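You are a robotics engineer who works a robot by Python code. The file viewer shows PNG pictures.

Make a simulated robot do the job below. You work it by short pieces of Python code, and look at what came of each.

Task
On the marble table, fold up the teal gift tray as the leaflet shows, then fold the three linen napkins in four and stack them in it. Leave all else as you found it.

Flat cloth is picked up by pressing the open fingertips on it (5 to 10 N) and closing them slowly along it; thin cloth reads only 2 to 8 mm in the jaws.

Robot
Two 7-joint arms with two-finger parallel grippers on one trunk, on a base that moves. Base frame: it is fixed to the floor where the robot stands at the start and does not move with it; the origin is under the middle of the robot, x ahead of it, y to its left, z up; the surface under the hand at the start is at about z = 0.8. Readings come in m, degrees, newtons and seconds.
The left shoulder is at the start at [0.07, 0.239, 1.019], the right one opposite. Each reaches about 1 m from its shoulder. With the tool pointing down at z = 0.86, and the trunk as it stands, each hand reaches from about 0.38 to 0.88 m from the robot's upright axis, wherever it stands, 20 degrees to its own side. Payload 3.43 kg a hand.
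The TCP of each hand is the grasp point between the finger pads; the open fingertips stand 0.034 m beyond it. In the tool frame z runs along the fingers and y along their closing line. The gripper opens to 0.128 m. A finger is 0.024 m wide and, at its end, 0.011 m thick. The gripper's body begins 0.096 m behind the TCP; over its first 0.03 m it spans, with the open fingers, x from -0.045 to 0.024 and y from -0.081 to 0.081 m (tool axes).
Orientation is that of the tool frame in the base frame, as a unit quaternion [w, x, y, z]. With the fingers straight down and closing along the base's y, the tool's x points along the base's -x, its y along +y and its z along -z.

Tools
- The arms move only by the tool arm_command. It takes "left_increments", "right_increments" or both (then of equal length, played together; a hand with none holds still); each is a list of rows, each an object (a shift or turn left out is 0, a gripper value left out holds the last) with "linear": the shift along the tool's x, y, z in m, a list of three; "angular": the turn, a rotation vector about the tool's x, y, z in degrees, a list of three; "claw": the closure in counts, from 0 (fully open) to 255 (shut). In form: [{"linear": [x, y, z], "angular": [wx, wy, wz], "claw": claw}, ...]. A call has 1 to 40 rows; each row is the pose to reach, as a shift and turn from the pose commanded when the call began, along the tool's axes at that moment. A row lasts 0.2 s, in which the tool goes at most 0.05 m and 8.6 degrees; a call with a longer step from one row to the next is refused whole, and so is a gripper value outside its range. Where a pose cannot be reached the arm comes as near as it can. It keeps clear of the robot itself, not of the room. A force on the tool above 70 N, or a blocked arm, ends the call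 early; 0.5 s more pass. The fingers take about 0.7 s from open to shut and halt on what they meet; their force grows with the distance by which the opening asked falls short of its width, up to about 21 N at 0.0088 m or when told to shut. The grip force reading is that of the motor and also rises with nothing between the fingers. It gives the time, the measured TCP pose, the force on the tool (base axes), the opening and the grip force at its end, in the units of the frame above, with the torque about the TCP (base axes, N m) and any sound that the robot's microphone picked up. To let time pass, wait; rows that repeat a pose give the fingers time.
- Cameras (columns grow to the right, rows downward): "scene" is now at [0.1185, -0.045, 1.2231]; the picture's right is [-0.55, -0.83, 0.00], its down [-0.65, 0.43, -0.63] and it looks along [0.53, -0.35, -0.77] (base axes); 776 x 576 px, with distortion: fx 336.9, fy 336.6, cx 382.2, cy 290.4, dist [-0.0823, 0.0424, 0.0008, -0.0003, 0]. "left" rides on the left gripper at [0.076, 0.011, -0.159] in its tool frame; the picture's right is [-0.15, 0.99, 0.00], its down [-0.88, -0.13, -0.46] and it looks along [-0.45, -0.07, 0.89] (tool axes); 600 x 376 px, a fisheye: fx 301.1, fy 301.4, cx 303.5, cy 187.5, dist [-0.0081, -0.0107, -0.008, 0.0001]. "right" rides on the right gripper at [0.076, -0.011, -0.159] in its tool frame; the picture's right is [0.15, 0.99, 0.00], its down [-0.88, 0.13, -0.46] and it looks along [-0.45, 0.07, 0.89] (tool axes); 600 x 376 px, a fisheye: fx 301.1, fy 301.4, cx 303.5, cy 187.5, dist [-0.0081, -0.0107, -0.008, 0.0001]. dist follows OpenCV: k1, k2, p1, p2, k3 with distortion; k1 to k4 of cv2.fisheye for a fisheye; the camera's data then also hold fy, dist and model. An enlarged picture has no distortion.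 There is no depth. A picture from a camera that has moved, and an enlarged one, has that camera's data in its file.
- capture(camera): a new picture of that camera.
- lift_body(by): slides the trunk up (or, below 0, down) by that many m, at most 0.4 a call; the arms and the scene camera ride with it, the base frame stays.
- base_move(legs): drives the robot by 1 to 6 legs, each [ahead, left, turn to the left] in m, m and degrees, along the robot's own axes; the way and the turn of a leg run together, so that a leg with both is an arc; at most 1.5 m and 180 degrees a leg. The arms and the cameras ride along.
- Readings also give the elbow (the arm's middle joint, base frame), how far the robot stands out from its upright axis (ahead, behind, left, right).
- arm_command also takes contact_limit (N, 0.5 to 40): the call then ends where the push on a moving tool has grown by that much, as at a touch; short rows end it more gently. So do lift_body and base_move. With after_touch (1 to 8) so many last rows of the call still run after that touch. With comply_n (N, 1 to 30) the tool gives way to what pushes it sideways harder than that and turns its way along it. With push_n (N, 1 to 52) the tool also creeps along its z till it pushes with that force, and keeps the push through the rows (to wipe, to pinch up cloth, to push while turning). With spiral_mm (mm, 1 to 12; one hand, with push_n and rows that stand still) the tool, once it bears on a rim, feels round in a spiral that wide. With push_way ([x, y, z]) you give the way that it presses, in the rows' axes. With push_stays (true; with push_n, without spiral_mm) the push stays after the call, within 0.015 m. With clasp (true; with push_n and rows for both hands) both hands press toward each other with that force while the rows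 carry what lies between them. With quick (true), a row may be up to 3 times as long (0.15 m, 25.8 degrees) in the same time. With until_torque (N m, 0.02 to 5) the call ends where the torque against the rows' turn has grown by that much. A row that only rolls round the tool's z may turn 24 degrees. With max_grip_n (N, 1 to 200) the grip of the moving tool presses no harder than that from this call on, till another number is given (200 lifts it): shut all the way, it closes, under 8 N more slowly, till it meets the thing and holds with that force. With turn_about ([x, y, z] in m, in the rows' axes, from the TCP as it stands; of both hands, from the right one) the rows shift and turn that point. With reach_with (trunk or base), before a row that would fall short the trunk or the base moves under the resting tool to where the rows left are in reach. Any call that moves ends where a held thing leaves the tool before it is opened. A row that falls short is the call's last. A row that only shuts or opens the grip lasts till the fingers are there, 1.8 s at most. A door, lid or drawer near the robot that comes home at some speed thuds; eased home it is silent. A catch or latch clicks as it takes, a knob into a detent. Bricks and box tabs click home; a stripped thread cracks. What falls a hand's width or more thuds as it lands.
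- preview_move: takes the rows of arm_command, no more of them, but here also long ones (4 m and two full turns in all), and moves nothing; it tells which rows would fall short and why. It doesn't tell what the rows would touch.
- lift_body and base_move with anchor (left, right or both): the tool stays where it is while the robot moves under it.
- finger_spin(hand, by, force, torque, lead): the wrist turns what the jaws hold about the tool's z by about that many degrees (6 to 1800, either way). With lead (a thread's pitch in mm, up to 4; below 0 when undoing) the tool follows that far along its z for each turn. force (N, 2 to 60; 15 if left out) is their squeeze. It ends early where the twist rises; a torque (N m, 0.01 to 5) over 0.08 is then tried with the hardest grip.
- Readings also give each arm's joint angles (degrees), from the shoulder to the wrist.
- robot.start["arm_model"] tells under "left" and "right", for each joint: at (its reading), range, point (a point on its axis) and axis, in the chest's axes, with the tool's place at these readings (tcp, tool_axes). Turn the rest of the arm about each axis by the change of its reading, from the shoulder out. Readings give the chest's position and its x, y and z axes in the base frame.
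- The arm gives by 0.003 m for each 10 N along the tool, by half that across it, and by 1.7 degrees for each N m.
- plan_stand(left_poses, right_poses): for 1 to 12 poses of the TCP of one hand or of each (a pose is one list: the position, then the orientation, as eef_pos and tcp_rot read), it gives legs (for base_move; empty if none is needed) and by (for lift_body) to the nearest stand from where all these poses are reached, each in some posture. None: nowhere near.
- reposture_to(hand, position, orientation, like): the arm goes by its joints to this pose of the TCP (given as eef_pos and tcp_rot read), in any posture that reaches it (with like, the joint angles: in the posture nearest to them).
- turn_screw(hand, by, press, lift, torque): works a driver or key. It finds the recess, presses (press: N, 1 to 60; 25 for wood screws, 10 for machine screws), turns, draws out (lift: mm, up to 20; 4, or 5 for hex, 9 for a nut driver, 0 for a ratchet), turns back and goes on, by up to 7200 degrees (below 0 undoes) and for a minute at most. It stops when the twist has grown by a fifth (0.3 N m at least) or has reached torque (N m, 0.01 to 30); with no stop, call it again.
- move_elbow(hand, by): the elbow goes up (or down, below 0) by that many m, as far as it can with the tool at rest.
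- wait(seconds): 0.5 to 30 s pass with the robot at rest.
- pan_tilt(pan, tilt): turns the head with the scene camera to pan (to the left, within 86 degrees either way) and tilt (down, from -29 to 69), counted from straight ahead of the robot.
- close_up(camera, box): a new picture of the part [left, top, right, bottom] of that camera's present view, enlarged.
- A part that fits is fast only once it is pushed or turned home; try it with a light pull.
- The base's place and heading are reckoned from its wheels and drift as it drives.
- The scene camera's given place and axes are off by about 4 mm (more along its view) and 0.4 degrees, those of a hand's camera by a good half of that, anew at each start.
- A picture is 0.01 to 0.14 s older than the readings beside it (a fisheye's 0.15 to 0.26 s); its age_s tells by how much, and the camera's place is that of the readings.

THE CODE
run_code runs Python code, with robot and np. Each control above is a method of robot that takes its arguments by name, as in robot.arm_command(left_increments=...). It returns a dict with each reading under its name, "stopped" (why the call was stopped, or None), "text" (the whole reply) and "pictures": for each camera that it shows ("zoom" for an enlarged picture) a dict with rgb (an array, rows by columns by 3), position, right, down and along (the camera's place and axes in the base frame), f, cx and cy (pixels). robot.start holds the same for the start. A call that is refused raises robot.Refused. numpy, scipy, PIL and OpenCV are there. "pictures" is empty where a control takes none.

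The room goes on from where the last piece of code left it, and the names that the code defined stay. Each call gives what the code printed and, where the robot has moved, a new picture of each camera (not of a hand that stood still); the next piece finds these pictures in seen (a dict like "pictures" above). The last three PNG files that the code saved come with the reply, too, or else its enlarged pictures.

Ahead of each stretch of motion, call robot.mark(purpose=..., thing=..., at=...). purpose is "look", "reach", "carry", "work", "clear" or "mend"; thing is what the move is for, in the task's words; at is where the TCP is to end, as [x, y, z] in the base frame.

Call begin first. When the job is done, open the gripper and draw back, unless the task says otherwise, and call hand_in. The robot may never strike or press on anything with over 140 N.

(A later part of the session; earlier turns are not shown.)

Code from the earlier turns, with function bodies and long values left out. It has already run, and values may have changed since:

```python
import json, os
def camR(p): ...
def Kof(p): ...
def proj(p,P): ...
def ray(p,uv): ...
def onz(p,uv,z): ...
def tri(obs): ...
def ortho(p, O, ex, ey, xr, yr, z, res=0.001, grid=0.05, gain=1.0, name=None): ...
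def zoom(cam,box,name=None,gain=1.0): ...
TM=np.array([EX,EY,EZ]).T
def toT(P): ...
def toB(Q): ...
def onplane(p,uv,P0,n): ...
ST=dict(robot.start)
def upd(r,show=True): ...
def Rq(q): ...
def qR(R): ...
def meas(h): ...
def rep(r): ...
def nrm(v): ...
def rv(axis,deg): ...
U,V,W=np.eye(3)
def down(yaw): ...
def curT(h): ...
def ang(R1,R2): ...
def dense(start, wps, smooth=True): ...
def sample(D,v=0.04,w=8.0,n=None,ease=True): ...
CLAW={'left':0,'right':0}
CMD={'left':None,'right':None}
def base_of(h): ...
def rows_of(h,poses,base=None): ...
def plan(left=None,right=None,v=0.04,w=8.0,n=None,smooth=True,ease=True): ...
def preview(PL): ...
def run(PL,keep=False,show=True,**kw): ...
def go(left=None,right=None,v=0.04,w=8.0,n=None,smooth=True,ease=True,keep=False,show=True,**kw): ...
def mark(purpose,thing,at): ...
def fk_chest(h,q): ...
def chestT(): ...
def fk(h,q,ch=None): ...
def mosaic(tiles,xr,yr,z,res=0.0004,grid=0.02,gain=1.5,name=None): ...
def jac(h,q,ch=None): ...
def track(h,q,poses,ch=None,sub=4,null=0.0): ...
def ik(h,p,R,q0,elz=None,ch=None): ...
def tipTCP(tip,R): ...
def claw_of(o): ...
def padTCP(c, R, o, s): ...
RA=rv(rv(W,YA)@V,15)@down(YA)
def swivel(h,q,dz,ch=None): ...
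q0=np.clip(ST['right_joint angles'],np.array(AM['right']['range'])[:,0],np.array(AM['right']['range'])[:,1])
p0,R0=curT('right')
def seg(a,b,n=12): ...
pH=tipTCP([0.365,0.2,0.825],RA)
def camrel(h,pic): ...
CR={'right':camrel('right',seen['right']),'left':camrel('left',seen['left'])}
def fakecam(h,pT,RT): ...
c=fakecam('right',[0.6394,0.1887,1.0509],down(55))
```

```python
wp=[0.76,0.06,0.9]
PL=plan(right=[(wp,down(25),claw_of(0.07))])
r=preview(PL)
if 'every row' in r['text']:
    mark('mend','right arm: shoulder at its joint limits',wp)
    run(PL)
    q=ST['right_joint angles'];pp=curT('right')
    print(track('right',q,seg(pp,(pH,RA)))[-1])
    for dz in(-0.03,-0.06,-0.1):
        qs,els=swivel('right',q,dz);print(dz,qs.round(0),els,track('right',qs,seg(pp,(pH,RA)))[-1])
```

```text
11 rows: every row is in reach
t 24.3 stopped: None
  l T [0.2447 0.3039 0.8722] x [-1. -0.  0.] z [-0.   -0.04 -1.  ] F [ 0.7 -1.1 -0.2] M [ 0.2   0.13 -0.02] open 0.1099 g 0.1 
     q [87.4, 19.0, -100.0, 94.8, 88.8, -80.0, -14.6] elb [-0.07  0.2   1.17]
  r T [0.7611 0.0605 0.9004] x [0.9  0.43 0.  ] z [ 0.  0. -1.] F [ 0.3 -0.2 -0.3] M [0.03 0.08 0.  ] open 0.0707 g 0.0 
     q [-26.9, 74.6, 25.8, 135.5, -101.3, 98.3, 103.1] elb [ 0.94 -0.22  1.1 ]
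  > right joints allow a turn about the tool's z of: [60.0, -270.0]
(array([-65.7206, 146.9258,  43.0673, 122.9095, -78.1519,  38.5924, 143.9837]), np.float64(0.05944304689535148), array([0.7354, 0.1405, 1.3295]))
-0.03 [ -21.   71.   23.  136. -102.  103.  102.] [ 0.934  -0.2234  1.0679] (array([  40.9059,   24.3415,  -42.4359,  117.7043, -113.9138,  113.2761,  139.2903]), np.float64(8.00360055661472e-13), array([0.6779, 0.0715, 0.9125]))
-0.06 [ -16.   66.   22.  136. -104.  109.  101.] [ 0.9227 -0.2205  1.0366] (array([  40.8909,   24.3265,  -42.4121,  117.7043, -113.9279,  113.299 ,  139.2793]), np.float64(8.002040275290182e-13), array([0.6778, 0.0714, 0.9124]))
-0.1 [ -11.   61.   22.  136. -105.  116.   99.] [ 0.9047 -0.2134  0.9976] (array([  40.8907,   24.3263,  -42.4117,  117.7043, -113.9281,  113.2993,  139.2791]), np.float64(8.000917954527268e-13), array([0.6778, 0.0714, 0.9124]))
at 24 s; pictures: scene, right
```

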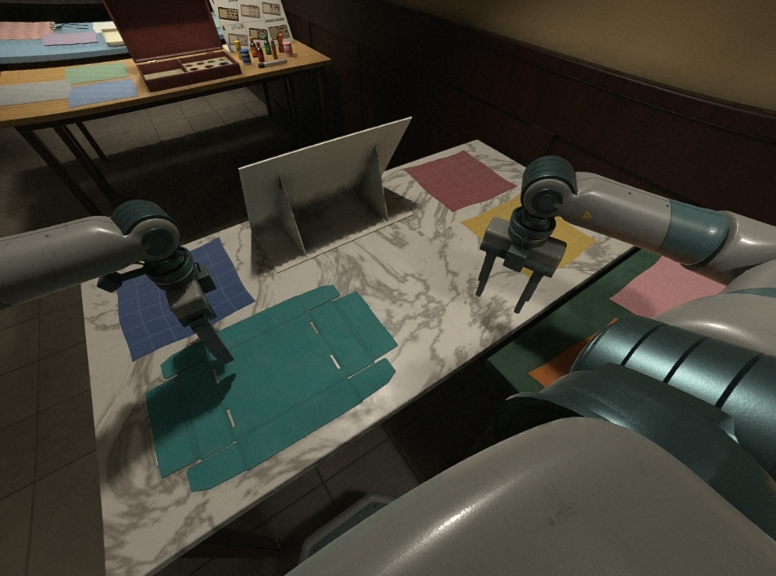

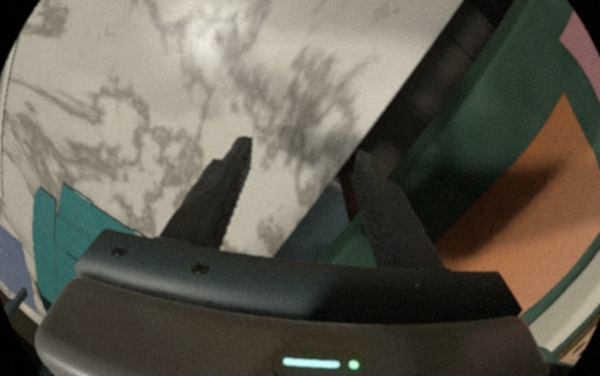

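```python
r=upd(robot.move_elbow(hand='right',by=-0.06))
q=ST['right_joint angles']
for wps in([(pH,RA)],[([0.62,0.2,0.91],down(22)),(tipTCP([0.38,0.2,0.85],RA),RA)]):
    PL=plan(right=wps);preview(PL)
    for x in track('right',q,PL['right']): print(x[0].round(0),round(x[1],4),x[2].round(2))
```

```text
t 25.3 stopped: None
  l T [0.2445 0.304  0.8722] x [-1. -0.  0.] z [-0.   -0.04 -1.  ] F [ 0.3 -1.1  0.1] M [ 0.2   0.07 -0.01] open 0.1099 g 0.1 
     q [87.4, 19.0, -100.0, 94.8, 88.8, -80.0, -14.6] elb [-0.07  0.2   1.17]
  r T [0.7614 0.0611 0.9007] x [0.9  0.43 0.  ] z [ 0. -0. -1.] F [-0.3  0.3  0. ] M [-0.06 -0.04  0.  ] open 0.0707 g 0.1 
     q [-17.6, 68.1, 22.2, 135.3, -103.0, 106.9, 101.2] elb [ 0.93 -0.22  1.05]
12 rows: every row is in reach
[ -11.   70.   13.  135. -102.  104.  105.] 0.0 [ 0.93 -0.2   1.06]
[   3.   69.   -2.  136. -102.  105.  112.] 0.0 [ 0.92 -0.17  1.05]
[  13.   63.  -10.  136. -103.  109.  117.] 0.0 [ 0.9  -0.13  1.01]
[  20.   57.  -16.  136. -104.  113.  121.] 0.0 [ 0.88 -0.1   0.98]
[  25.   53.  -22.  135. -104.  115.  126.] 0.0 [ 0.86 -0.06  0.97]
[  30.   49.  -28.  134. -105.  115.  130.] 0.0 [ 0.83 -0.03  0.96]
[  33.   44.  -32.  132. -106.  115.  133.] 0.0 [ 0.81 -0.01  0.95]
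[  36.   40.  -35.  129. -108.  115.  135.] 0.0 [0.78 0.02 0.94]
[  38.   35.  -38.  126. -109.  115.  137.] 0.0 [0.75 0.03 0.93]
[  39.   30.  -40.  123. -111.  115.  138.] 0.0 [0.72 0.05 0.92]
[  40.   26.  -42.  119. -113.  114.  139.] 0.0 [0.69 0.07 0.91]
[  41.   24.  -42.  118. -114.  113.  139.] 0.0 [0.68 0.07 0.91]
12 rows: every row is in reach
[  -9.   72.   11.  133. -102.  103.  104.] 0.0 [ 0.93 -0.19  1.07]
[  10.   70.   -7.  131. -103.  106.  108.] 0.0 [ 0.92 -0.15  1.06]
[  22.   63.  -15.  128. -105.  113.  111.] 0.0 [ 0.9  -0.1   1.02]
[  31.   58.  -23.  125. -106.  115.  114.] 0.0 [ 0.88 -0.06  1.01]
[  39.   55.  -31.  124. -106.  115.  119.] 0.0 [ 0.86 -0.02  1.01]
[  43.   52.  -36.  124. -106.  115.  125.] 0.0 [0.85 0.   1.01]
[  44.   47.  -38.  124. -105.  115.  129.] 0.0 [0.82 0.02 1.  ]
[  45.   43.  -39.  124. -105.  115.  133.] 0.0 [0.8  0.04 0.98]
[  45.   38.  -40.  123. -105.  114.  136.] 0.0 [0.77 0.06 0.97]
[  45.   34.  -42.  122. -106.  114.  139.] 0.0 [0.74 0.07 0.95]
[  45.   29.  -43.  120. -108.  113.  141.] 0.0 [0.71 0.08 0.94]
[  45.   28.  -44.  119. -108.  112.  142.] 0.0 [0.7  0.08 0.94]
at 25 s; pictures: scene
```

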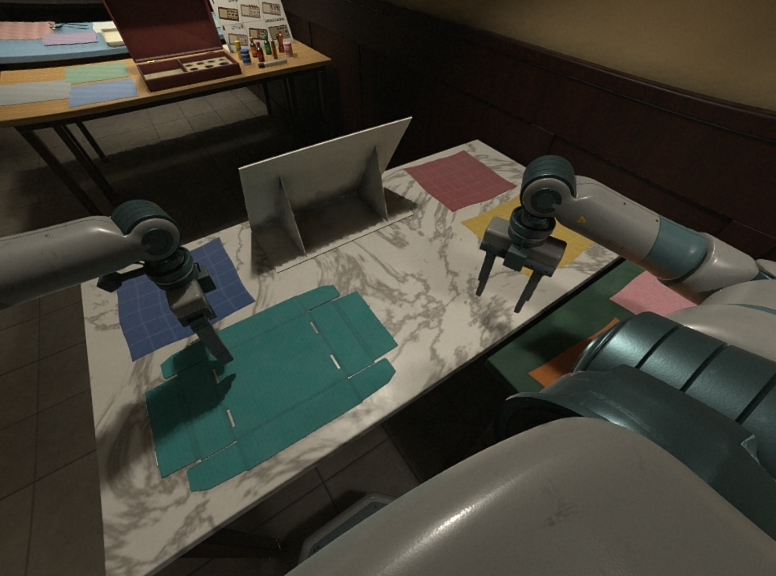

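```python
pH=tipTCP([0.365,0.2,0.835],RA)
mark('reach','teal gift tray: base, to hold it down',pH)
r=go(right=[([0.62,0.19,0.91],down(22)),(pH,RA)])
ez=toT(ST['right_elbow'])[2]
if ez<1.04 and ST['right_joint angles'][0]>20:
    r=upd(robot.move_elbow(hand='right',by=float(1.1-ez)))
```

```text
t 29.4 stopped: None
  l T [0.244  0.304  0.8722] x [-1. -0.  0.] z [-0.   -0.04 -1.  ] F [ 0.2 -0.4 -0.2] M [ 0.06  0.03 -0.01] open 0.1099 g 0.1 
     q [87.5, 19.0, -100.0, 95.0, 88.8, -80.1, -14.3] elb [-0.07  0.2   1.17]
  r T [0.3732 0.2043 0.8681] x [ 0.91  0.33 -0.26] z [-0.24 -0.09 -0.97] F [ 0.1  0.  -0.5] M [-0.03  0.05 -0.01] open 0.0707 g 0.1 
     q [54.7, 33.2, -60.6, 118.9, -104.4, 97.5, 146.7] elb [0.73 0.11 1.  ]
  > right joints allow a turn about the tool's z of: [30.0, -320.0]
t 30.8 stopped: None
  l T [0.2443 0.3039 0.8723] x [-1. -0.  0.] z [-0.   -0.04 -1.  ] F [-0.3 -0.3  0. ] M [ 0.06 -0.04  0.  ] open 0.1099 g 0.1 
     q [87.5, 19.0, -100.0, 95.1, 88.8, -80.1, -14.3] elb [-0.07  0.2   1.17]
  r T [0.3726 0.2047 0.8682] x [ 0.91  0.33 -0.26] z [-0.24 -0.09 -0.97] F [-0.5  0.3 -0.5] M [-0.08 -0.04  0.02] open 0.0707 g 0.1 
     q [72.6, 37.8, -84.2, 118.9, -97.5, 79.0, 150.4] elb [0.76 0.14 1.09]
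at 31 s; pictures: scene, right
```

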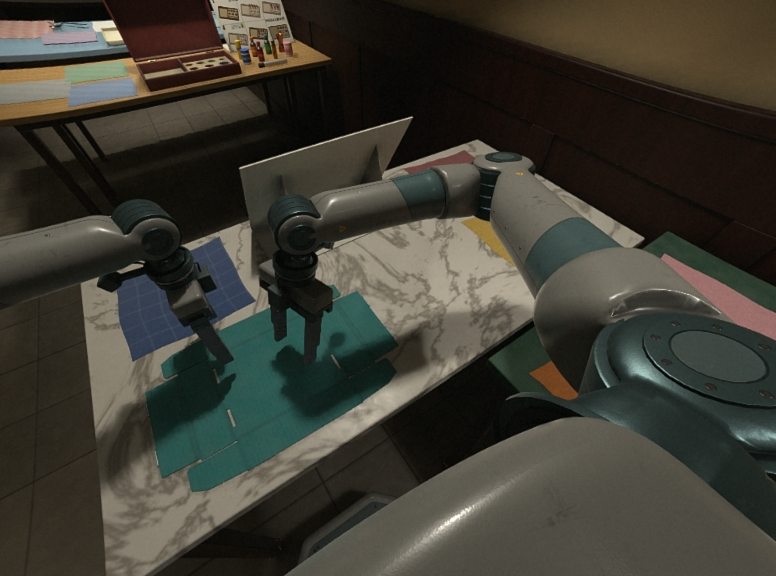

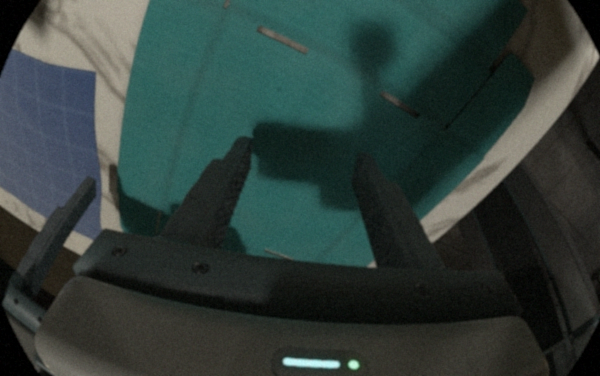

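```python
pA2=tipTCP([0.365,0.2,0.788],RA)
mark('work','teal gift tray: hold the base down',tipTCP([0.365,0.2,0.798],RA))
r=go(right=[(pA2,RA)],v=0.005,ease=False,contact_limit=4)
def hold(h,n,way=-W,rows=3):
    R=curT(h)[1]
    r=robot.arm_command(**{h+'_increments':[{} for _ in range(rows)]},push_n=n,push_way=[float(a) for a in R.T@np.array(way,float)],push_stays=True)
    CMD[h]=None
    return upd(r)
def lowest(h):
    p,R=curT(h);o=ST[h+'_opening']
    return [min((p+R@np.array([sx*0.012,s*(o/2+d),0.034]))[2] for sx in(-1,1) for d in(0,0.009)) for s in(-1,1)]
print(lowest('right'))
if r['stopped']:
    r=hold('right',16);print(lowest('right'))
```

```text
t 33.0 stopped: stopped in row 8 (right hand): the force on the tool changed by as much as was asked; the commanded pose now lies on the row's line, as far along as the tool got
  l T [0.2442 0.3041 0.872 ] x [-1. -0.  0.] z [-0.   -0.04 -1.  ] F [-0.3 -0.7  0.5] M [ 0.12 -0.05  0.  ] open 0.1099 g 0.0 
     q [87.5, 19.0, -100.0, 95.0, 88.8, -80.1, -14.3] elb [-0.07  0.2   1.17]
  r T [0.3734 0.2034 0.839 ] x [ 0.91  0.33 -0.26] z [-0.24 -0.09 -0.97] F [-0.7 -0.6  1. ] M [-0.04 -0.18  0.01] open 0.0707 g 0.5 
     q [69.8, 37.7, -85.3, 117.7, -100.4, 77.5, 149.2] elb [0.76 0.13 1.08]
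  > right joints allow a turn about the tool's z of: [20.0, -320.0]
  > stopped in row 8 (right hand): the force on the tool changed by as much as was asked; the commanded pose now lies on the row's line, as far along as the tool got
[np.float64(0.8030437293073898), np.float64(0.8030630273019888)]
t 33.8 stopped: None
  l T [0.2438 0.3034 0.8725] x [-1. -0.  0.] z [-0.   -0.04 -1.  ] F [-0.6 -0.9 -0.1] M [ 0.17 -0.1   0.  ] open 0.1099 g 0.0 
     q [87.4, 19.0, -100.0, 94.9, 88.7, -80.0, -14.4] elb [-0.07  0.2   1.17]
  r T [0.3734 0.2033 0.8387] x [ 0.91  0.33 -0.26] z [-0.24 -0.09 -0.97] F [-1.2 -1.1 16.4] M [-0.14 -0.25 -0.01] open 0.0707 g 0.1 
     q [69.6, 37.7, -85.2, 117.4, -100.4, 77.4, 148.9] elb [0.76 0.13 1.08]
  > right joints allow a turn about the tool's z of: [20.0, -320.0]
[np.float64(0.8028028509829424), np.float64(0.8026846824070832)]
at 34 s; pictures: scene, right
```

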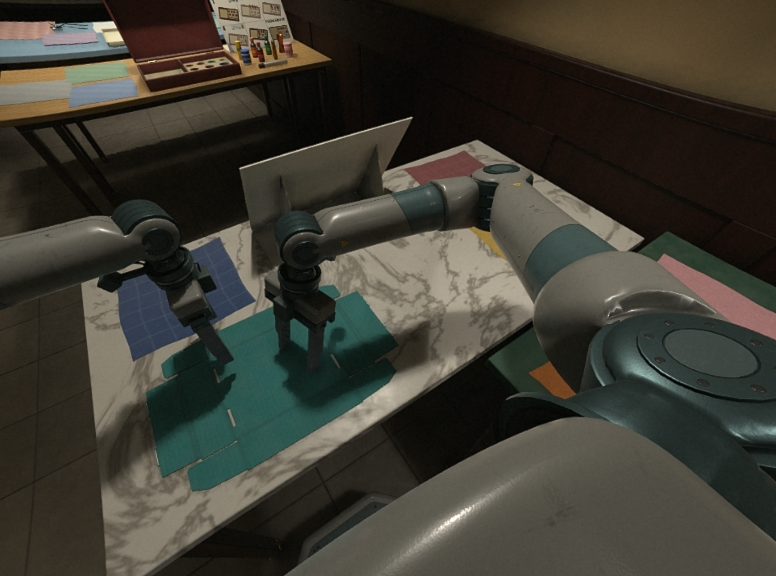

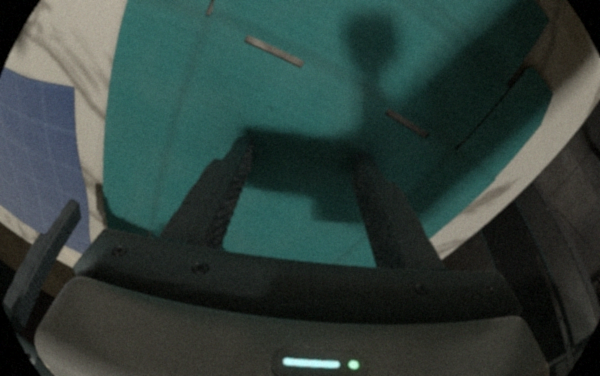

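```python
ZT=0.800;ZB=0.8028
def tiles_for(cam,xr,yr,z,size=130):
    pic=robot.capture(camera=cam)['pictures'][cam];H,Wd=pic['rgb'].shape[:2]
    A,B=np.meshgrid(np.linspace(*xr,30),np.linspace(*yr,30));uv=proj(pic,toB(np.c_[A.ravel(),B.ravel(),np.full(A.size,z)]))
    uv=uv[(uv[:,0]>0)&(uv[:,0]<Wd)&(uv[:,1]>0)&(uv[:,1]<H)]
    sx=size;sy=size if cam!='scene' else int(size*0.74)
    stx,sty=int(sx*0.8),int(sy*0.8)
    cells={(int(a//stx),int(b//sty)) for a,b in uv};T=[]
    for i,j in sorted(cells):
        x0=int(np.clip(i*stx-sx*0.1,0,Wd-sx));y0=int(np.clip(j*sty-sy*0.1,0,H-sy));T.append(zoom(cam,[x0,y0,x0+sx,y0+sy]))
    return T
def top(cam,xr,yr,z,name,res=0.0004,gain=1.5,size=160,grid=0.02):
    T=tiles_for(cam,xr,yr,z,size);mosaic(T,xr,yr,z,res,grid,gain,name);return T
TLa=top('left',(0.07,0.45),(0.03,0.40),ZB,'a.png')
TRa=top('right',(0.2,0.58),(0.03,0.40),ZB,'b.png',gain=2)
```

```text
at 34 s; pictures: a.png, b.png
```

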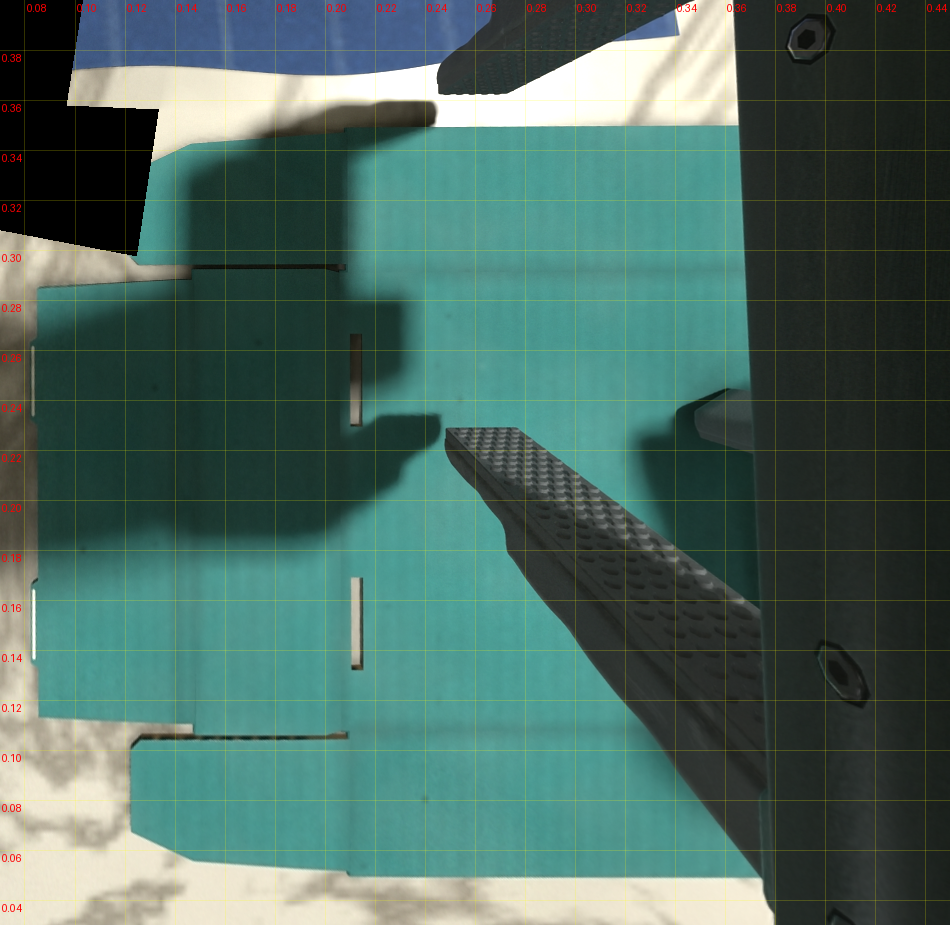

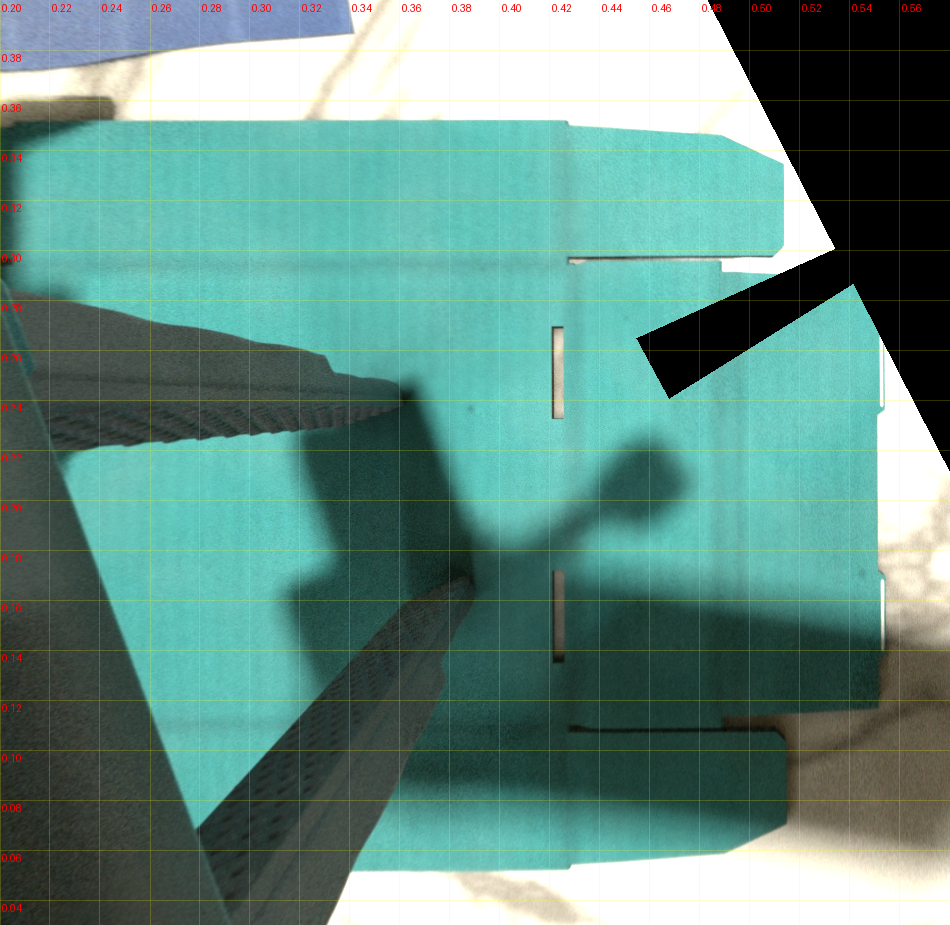

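```python
def padpt(h,s):
    p,R=curT(h);return p+0.034*R[:,2]+s*ST[h+'_opening']/2*R[:,1]
print(padpt('left',1))
RBf=rv(U,-2.3)@down(180)
mark('reach','teal gift tray: free edge of the far long wall',padTCP([0.245,0.350,0.800],RBf,0.11,1))
r=go(left=[(padTCP([0.245,0.356,0.806],RBf,0.11,1),RBf)],v=0.02,show=False)
print(padpt('left',1))
r=go(left=[(padTCP([0.245,0.356,0.797],RBf,0.11,1),RBf)],v=0.0015,ease=False,contact_limit=3)
print(padpt('left',1),lowest('left'))
if r['stopped']:
    c=padpt('left',1)
    r=go(left=[(padTCP([0.245,0.344,c[2]+0.0002],RBf,0.11,1),RBf)],v=0.0015,ease=False,contact_limit=4)
    print(padpt('left',1),lowest('left'))
zz=zoom('left',[330,90,430,190],'a.png',1.5)
```

```text
[0.2435 0.3569 0.8362]
[0.2448 0.356  0.8059]
t 37.0 stopped: stopped in row 7 (left hand): the force on the tool changed by as much as was asked; the commanded pose now lies on the row's line, as far along as the tool got
  l T [0.2447 0.3021 0.8368] x [-1.  0. -0.] z [ 0.   -0.04 -1.  ] F [-0.1 -0.5  0. ] M [ 0.09 -0.01  0.  ] open 0.1099 g 0.0 
     q [84.4, 18.6, -101.1, 93.8, 85.6, -78.0, -14.8] elb [-0.07  0.19  1.15]
  r T [0.3734 0.2034 0.8387] x [ 0.91  0.33 -0.26] z [-0.24 -0.09 -0.97] F [ 0.3 -2.1 16.5] M [-0.21 -0.27  0.02] open 0.0707 g 0.0 
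     q [69.7, 37.6, -85.2, 117.3, -100.3, 77.5, 148.9] elb [0.76 0.13 1.08]
  > left joints allow a turn about the tool's z of: [150.0, -190.0]
  > stopped in row 7 (left hand): the force on the tool changed by as much as was asked; the commanded pose now lies on the row's line, as far along as the tool got
[0.2449 0.3558 0.8008] [np.float64(0.8047983893460745), np.float64(0.8005114928661036)]
t 38.9 stopped: stopped in row 7 (left hand): the force on the tool changed by as much as was asked; the commanded pose now lies on the row's line, as far along as the tool got
  l T [0.2455 0.2967 0.837 ] x [-1.  0. -0.] z [ 0.   -0.04 -1.  ] F [ 0.9  2.2 -1.1] M [ 0.03  0.07 -0.02] open 0.1106 g 0.7 
     q [84.3, 18.8, -101.1, 95.0, 85.2, -78.0, -13.8] elb [-0.07  0.19  1.15]
  r T [0.3734 0.2034 0.8387] x [ 0.91  0.33 -0.26] z [-0.24 -0.09 -0.97] F [ 0.5 -2.7 16.5] M [-0.2  -0.23  0.01] open 0.0707 g 0.0 
     q [69.7, 37.6, -85.2, 117.4, -100.3, 77.5, 148.9] elb [0.76 0.13 1.08]
  > left joints allow a turn about the tool's z of: [150.0, -190.0]
  > stopped in row 7 (left hand): the force on the tool changed by as much as was asked; the commanded pose now lies on the row's line, as far along as the tool got
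[0.2457 0.3506 0.801 ] [np.float64(0.8050525752414679), np.float64(0.8006101168950045)]
at 39 s; pictures: scene, left, a.png
```

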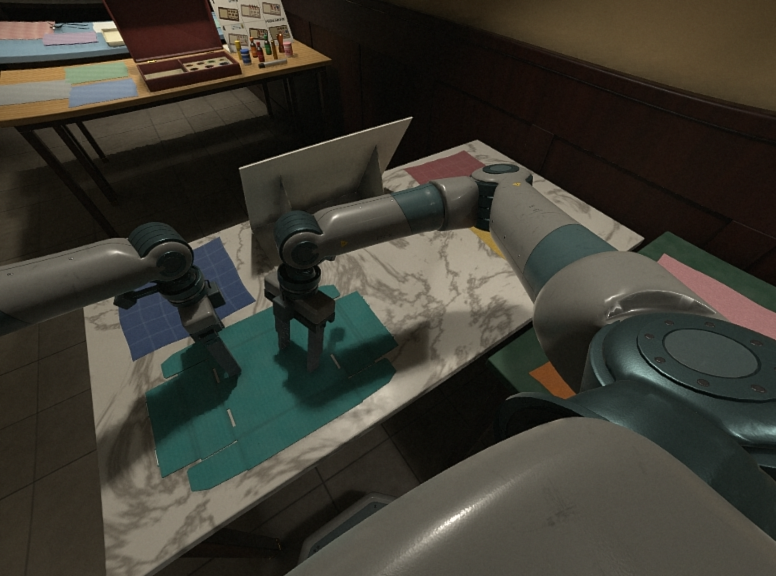

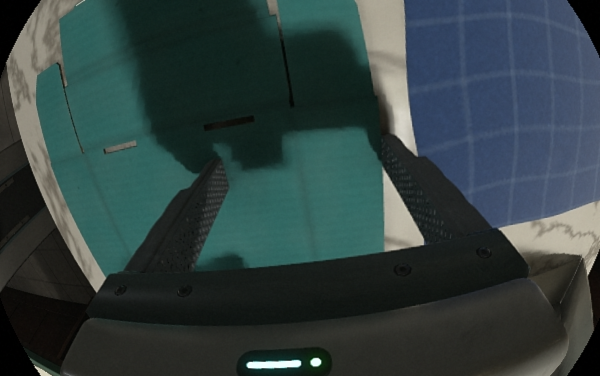

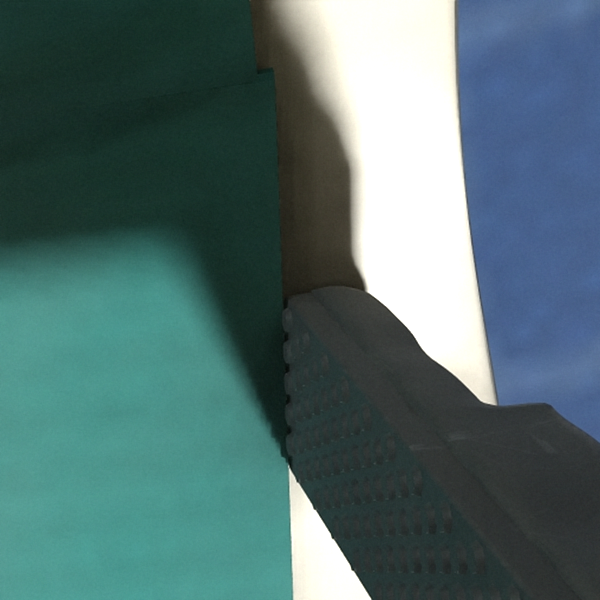

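```python
def arcpt(H,out,L,th,dz=-0.0015):
    t=np.radians(th);out=np.array(out,float)
    return np.array(H)+out*(L*np.cos(t)-dz*np.sin(t))+W*(L*np.sin(t)+dz*np.cos(t))
Hf=np.array([0.2457,0.2926,0.8022])
poses=[(padTCP(arcpt(Hf,V,L,th),RBf,0.11,1),RBf) for th,L in [(0,0.0565),(0,0.0558),(1.5,0.0556),(4,0.0556),(8,0.0556),(13,0.0556),(19,0.0556),(26,0.0556),(33,0.0556),(40,0.0556),(45,0.0556)]]
mark('work','teal gift tray: fold up the far long wall',poses[-1][0])
r=run({'left':poses},keep=True)
print(padpt('left',1))
zz=zoom('left',[290,70,450,230],'a.png',1.5)
zz=zoom('right',[20,100,180,260],'b.png',2)
```

```text
t 41.5 stopped: None
  l T [0.2452 0.2792 0.8765] x [-1.  0.  0.] z [-0.   -0.04 -1.  ] F [-0.2 -0.6  0.3] M [ 0.12 -0.02 -0.02] open 0.1099 g 0.0 
     q [87.1, 19.9, -99.1, 99.7, 87.8, -81.2, -10.8] elb [-0.07  0.19  1.17]
  r T [0.3731 0.2031 0.8387] x [ 0.91  0.33 -0.26] z [-0.24 -0.09 -0.97] F [-0.1 -2.7 16.5] M [-0.21 -0.28  0.12] open 0.0707 g 0.0 
     q [69.7, 37.6, -85.2, 117.3, -100.2, 77.5, 148.7] elb [0.76 0.13 1.08]
  > left joints allow a turn about the tool's z of: [160.0, -180.0]
[0.2452 0.3327 0.8402]
at 41 s; pictures: scene, left, a.png, b.png
```

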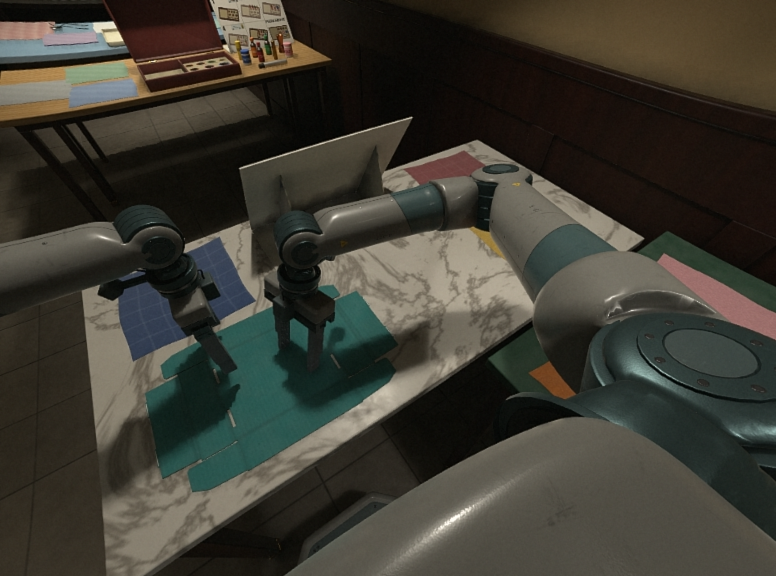

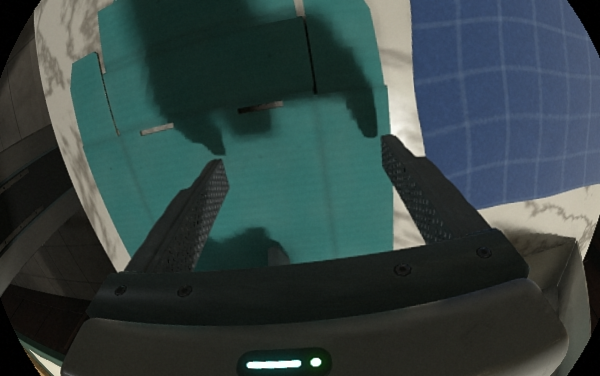

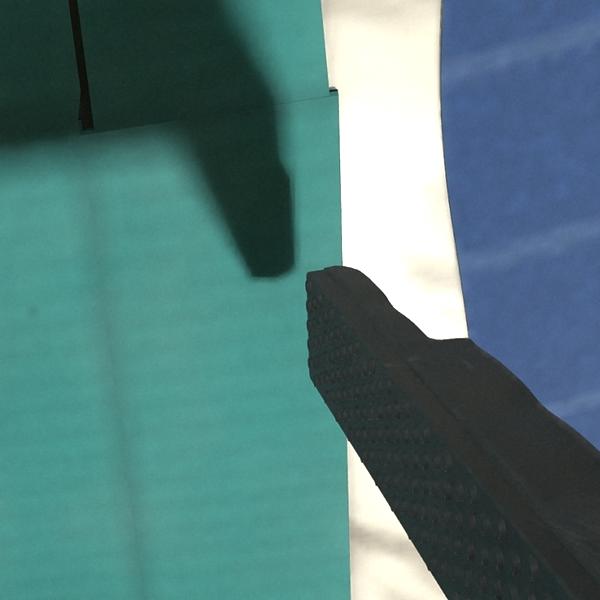

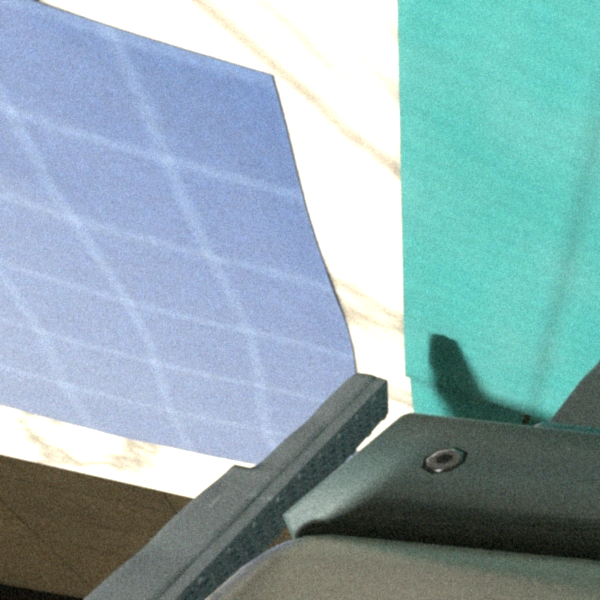

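```python
TLb=top('left',(0.07,0.45),(0.03,0.40),ZB,'a.png')
TRb=top('right',(0.2,0.58),(0.03,0.40),ZB,'b.png',gain=1.6)
```

```text
at 41 s; pictures: a.png, b.png
```

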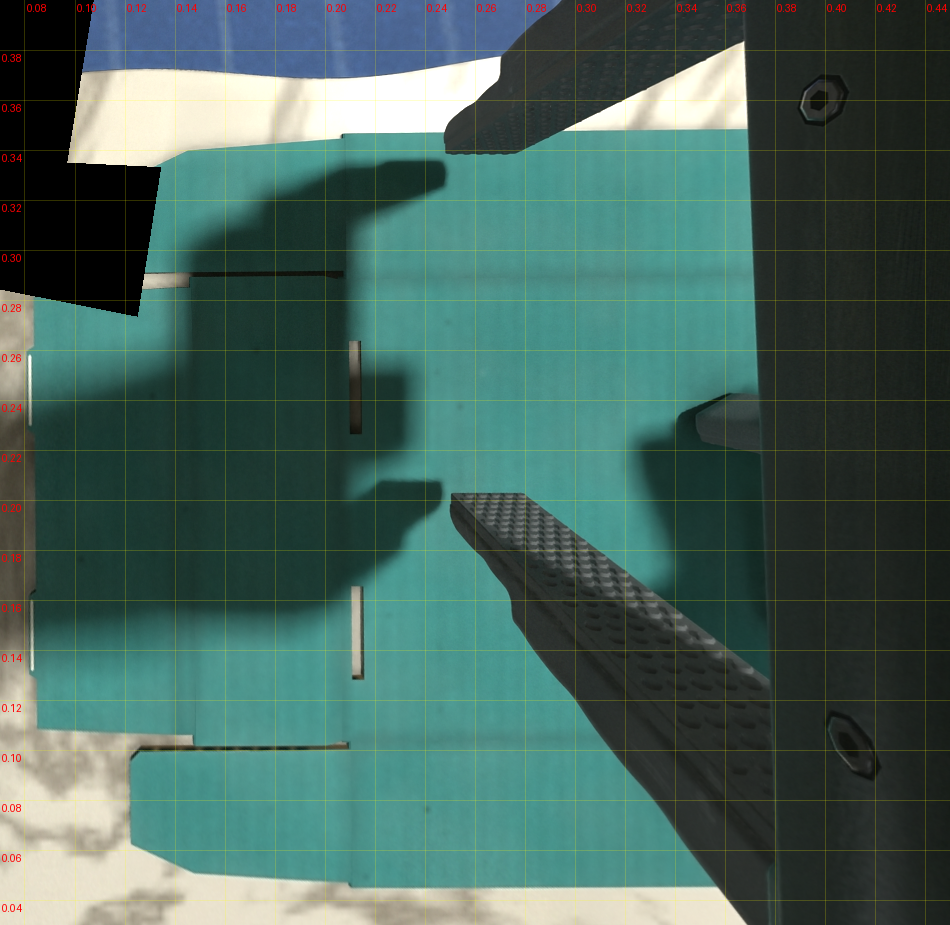

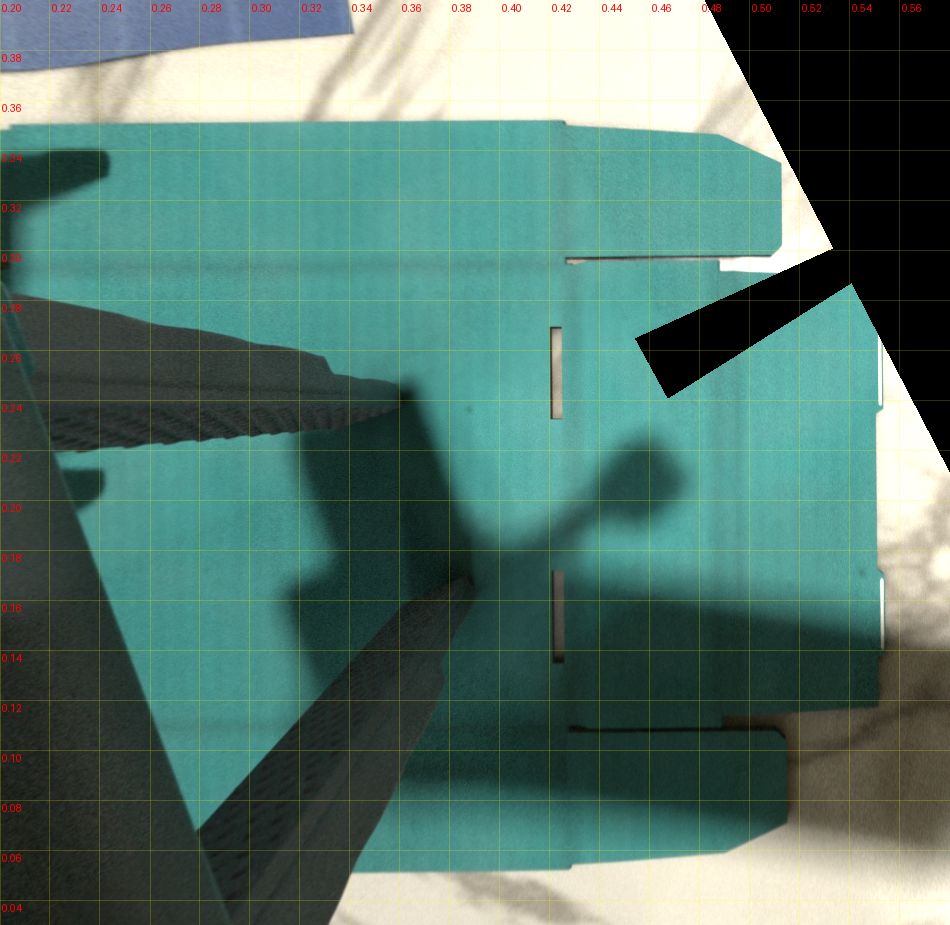

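```python
mark('mend','teal gift tray: far long wall slipped off the pad',padTCP([0.258,0.350,0.800],RBf,0.11,1))
r=hold('right',28)
CMD['left']=None
r=go(left=[(padTCP([0.255,0.355,0.822],RBf,0.11,1),RBf),(padTCP([0.258,0.3545,0.804],RBf,0.11,1),RBf)],v=0.02,show=False)
print(padpt('left',1))
r=go(left=[(padTCP([0.258,0.3545,0.797],RBf,0.11,1),RBf)],v=0.0015,ease=False,contact_limit=4)
print(padpt('left',1),lowest('left'))
def pushrows(h,poses,n,way,**kw):
    R=base_of(h)[1]
    r=robot.arm_command(**{h+'_increments':rows_of(h,poses)},push_n=n,push_way=[float(a) for a in R.T@nrm(way)],**kw)
    CMD[h]=None
    if len(poses[-1])>2 and poses[-1][2] is not None: CLAW[h]=poses[-1][2]
    return upd(r)
if r['stopped']:
    p,R=curT('left')
    r=pushrows('left',[(p+[0,-0.002,-0.0004],R)]+[(p+[0,-0.004,-0.0004],R)]*3,10,-V)
    print(padpt('left',1),lowest('left'))
zz=zoom('left',[330,90,430,190],'a.png',1.5)
```

```text
t 42.3 stopped: None
  l T [0.2451 0.2788 0.8768] x [-1.  0.  0.] z [-0.   -0.04 -1.  ] F [-0.4 -0.4  0.4] M [ 0.08 -0.05 -0.01] open 0.1099 g 0.0 
     q [87.1, 19.8, -99.1, 99.6, 87.8, -81.2, -10.9] elb [-0.07  0.19  1.17]
  r T [0.3731 0.203  0.8386] x [ 0.91  0.33 -0.26] z [-0.24 -0.09 -0.97] F [-0.7 -2.9 27.3] M [-0.34 -0.3   0.11] open 0.0707 g 0.1 
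     q [69.6, 37.6, -85.2, 117.1, -100.2, 77.4, 148.5] elb [0.76 0.13 1.08]
  > right joints allow a turn about the tool's z of: [20.0, -320.0]
[0.2577 0.356  0.8039]
t 45.9 stopped: stopped in row 5 (left hand): the force on the tool changed by as much as was asked; the commanded pose now lies on the row's line, as far along as the tool got
  l T [0.2581 0.3012 0.8364] x [-1. -0.  0.] z [-0.   -0.03 -1.  ] F [-0.2 -1.2  0.4] M [0.14 0.03 0.02] open 0.1099 g 0.0 
     q [83.7, 16.9, -100.4, 92.8, 85.0, -78.6, -13.9] elb [-0.05  0.2   1.15]
  r T [0.3732 0.2032 0.8385] x [ 0.91  0.33 -0.26] z [-0.25 -0.09 -0.96] F [-1.2 -3.7 28. ] M [-0.32 -0.32  0.12] open 0.0707 g 0.2 
     q [69.5, 37.7, -85.1, 117.1, -100.1, 77.4, 148.3] elb [0.76 0.13 1.08]
  > left joints allow a turn about the tool's z of: [150.0, -190.0]
  > stopped in row 5 (left hand): the force on the tool changed by as much as was asked; the commanded pose now lies on the row's line, as far along as the tool got
[0.258  0.3551 0.8006] [np.float64(0.8041632555962873), np.float64(0.8003362478225827)]
t 47.0 stopped: None
  l T [0.2585 0.2944 0.8366] x [-1. -0. -0.] z [ 0.   -0.03 -1.  ] F [ 1.   9.7 -0.6] M [ 0.29 -0.01 -0.03] open 0.1123 g 4.9 
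     q [83.7, 17.4, -100.3, 94.6, 84.5, -78.7, -12.5] elb [-0.06  0.2   1.15]
  r T [0.3732 0.2031 0.8385] x [ 0.91  0.33 -0.26] z [-0.25 -0.09 -0.96] F [-1.5 -5.1 28.1] M [-0.31 -0.26  0.15] open 0.0707 g 0.0 
     q [69.5, 37.7, -85.1, 117.3, -100.1, 77.3, 148.4] elb [0.76 0.13 1.08]
  > left joints allow a turn about the tool's z of: [150.0, -190.0]
[0.2584 0.3494 0.8008] [np.float64(0.8043816113148832), np.float64(0.8005476682652886)]
at 47 s; pictures: scene, left, a.png
```

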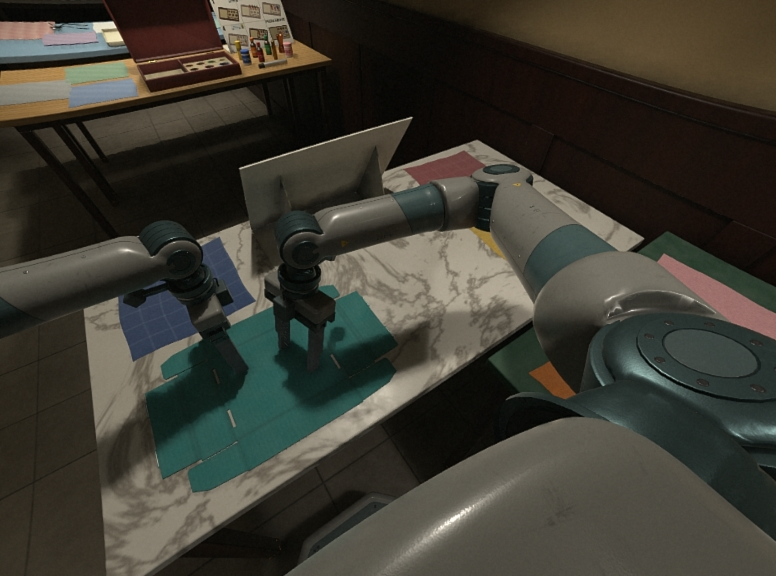

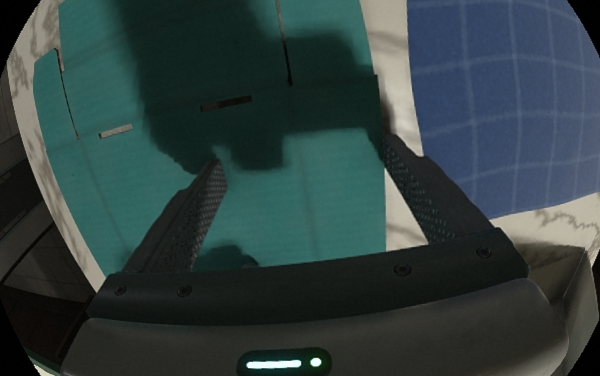

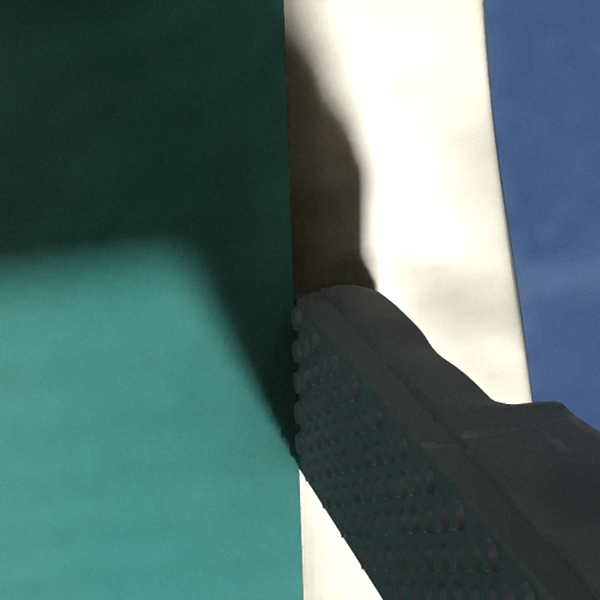

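```python
p0,R0=curT('left');c0=padpt('left',1)
def darc(th,L=0.058,out=V): return arcpt([0,0,0],out,L,th)-arcpt([0,0,0],out,L,0)
poses=[(p0+darc(th),R0) for th in(2,5,10)]
mark('work','teal gift tray: fold up the far long wall',poses[-1][0])
r=run({'left':poses},keep=True)
print(padpt('left',1))
zz=zoom('left',[330,60,430,160],'a.png',1.5)
zz=zoom('right',[30,130,130,230],'b.png',1.5)
```

```text
t 48.0 stopped: None
  l T [0.2583 0.2934 0.8452] x [-1. -0. -0.] z [ 0.   -0.03 -1.  ] F [ 0.9 10.1 -2.3] M [ 0.29 -0.03 -0.03] open 0.1123 g 5.7 
     q [84.2, 17.5, -99.8, 95.1, 85.2, -79.4, -12.3] elb [-0.06  0.2   1.15]
  r T [0.3732 0.2029 0.8385] x [ 0.9   0.34 -0.26] z [-0.25 -0.09 -0.96] F [-1.  -5.4 28.3] M [-0.25 -0.2   0.19] open 0.0707 g 0.1 
     q [69.5, 37.7, -85.1, 117.3, -100.1, 77.4, 148.3] elb [0.76 0.13 1.08]
  > left joints allow a turn about the tool's z of: [150.0, -180.0]
[0.2582 0.3484 0.8093]
at 48 s; pictures: scene, left, a.png, b.png
```

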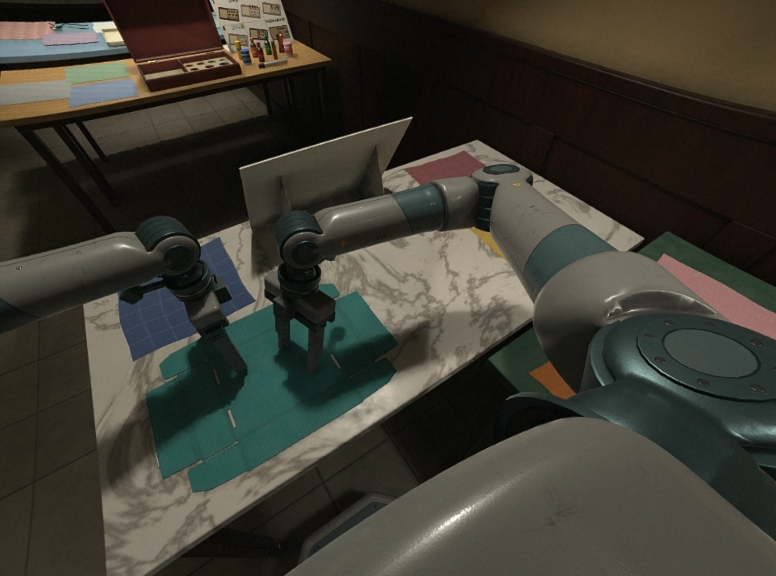

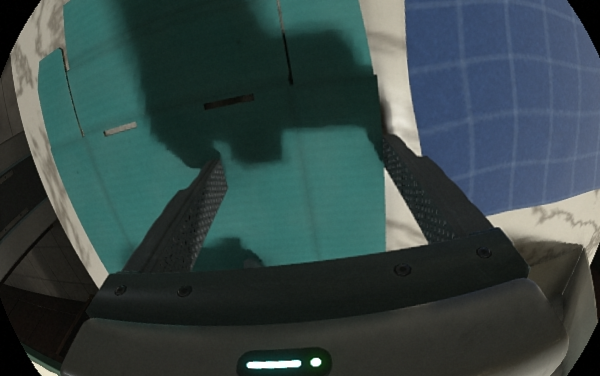

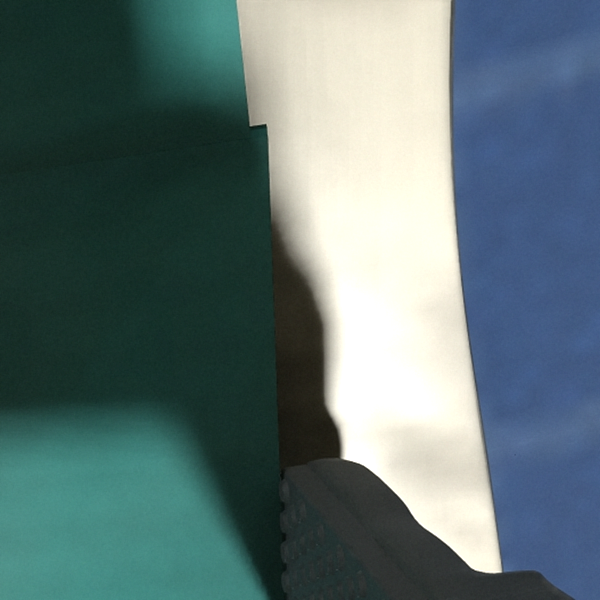

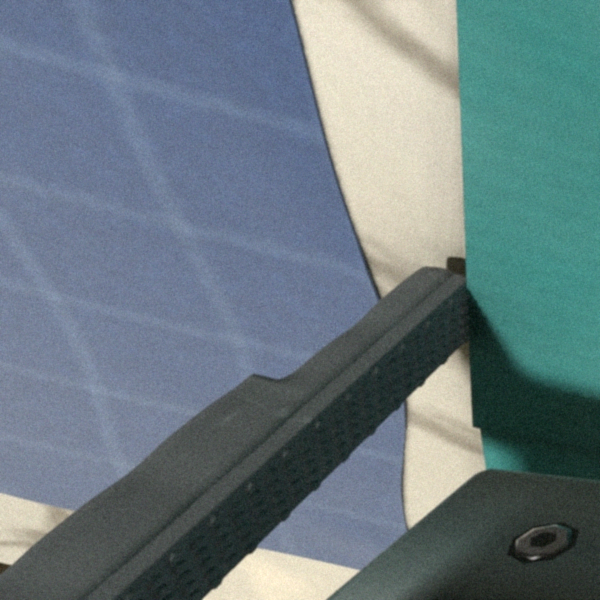

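```python
def darc2(th,dL,out=V,L=0.058): return arcpt([0,0,0],out,L-dL,th)-arcpt([0,0,0],out,L,0)
poses=[(p0+darc2(th,dL),R0) for th,dL in[(14,0.0004),(20,0.0008),(27,0.001),(34,0.001),(41,0.001),(48,0.001),(55,0.001)]]
mark('work','teal gift tray: fold up the far long wall',poses[-1][0])
r=run({'left':poses},keep=True)
print(padpt('left',1))
zz=zoom('left',[300,60,430,190],'a.png',1.5)
zz=zoom('right',[20,130,150,260],'b.png',1.5)
```

```text
t 49.9 stopped: None
  l T [0.2579 0.2673 0.8837] x [-1. -0. -0.] z [ 0.   -0.04 -1.  ] F [-0.  -0.4 -0.2] M [0.08 0.   0.  ] open 0.1099 g 0.2 
     q [86.9, 18.9, -97.8, 101.0, 87.8, -82.2, -8.3] elb [-0.07  0.2   1.17]
  r T [0.373  0.2028 0.8386] x [ 0.9   0.34 -0.26] z [-0.25 -0.09 -0.96] F [-1.3 -4.2 27.6] M [-0.25 -0.28  0.28] open 0.0707 g 0.1 
     q [69.5, 37.6, -85.2, 117.0, -100.0, 77.4, 148.0] elb [0.76 0.13 1.08]
  > left joints allow a turn about the tool's z of: [160.0, -180.0]
[0.2579 0.3206 0.8473]
at 50 s; pictures: scene, left, a.png, b.png
```

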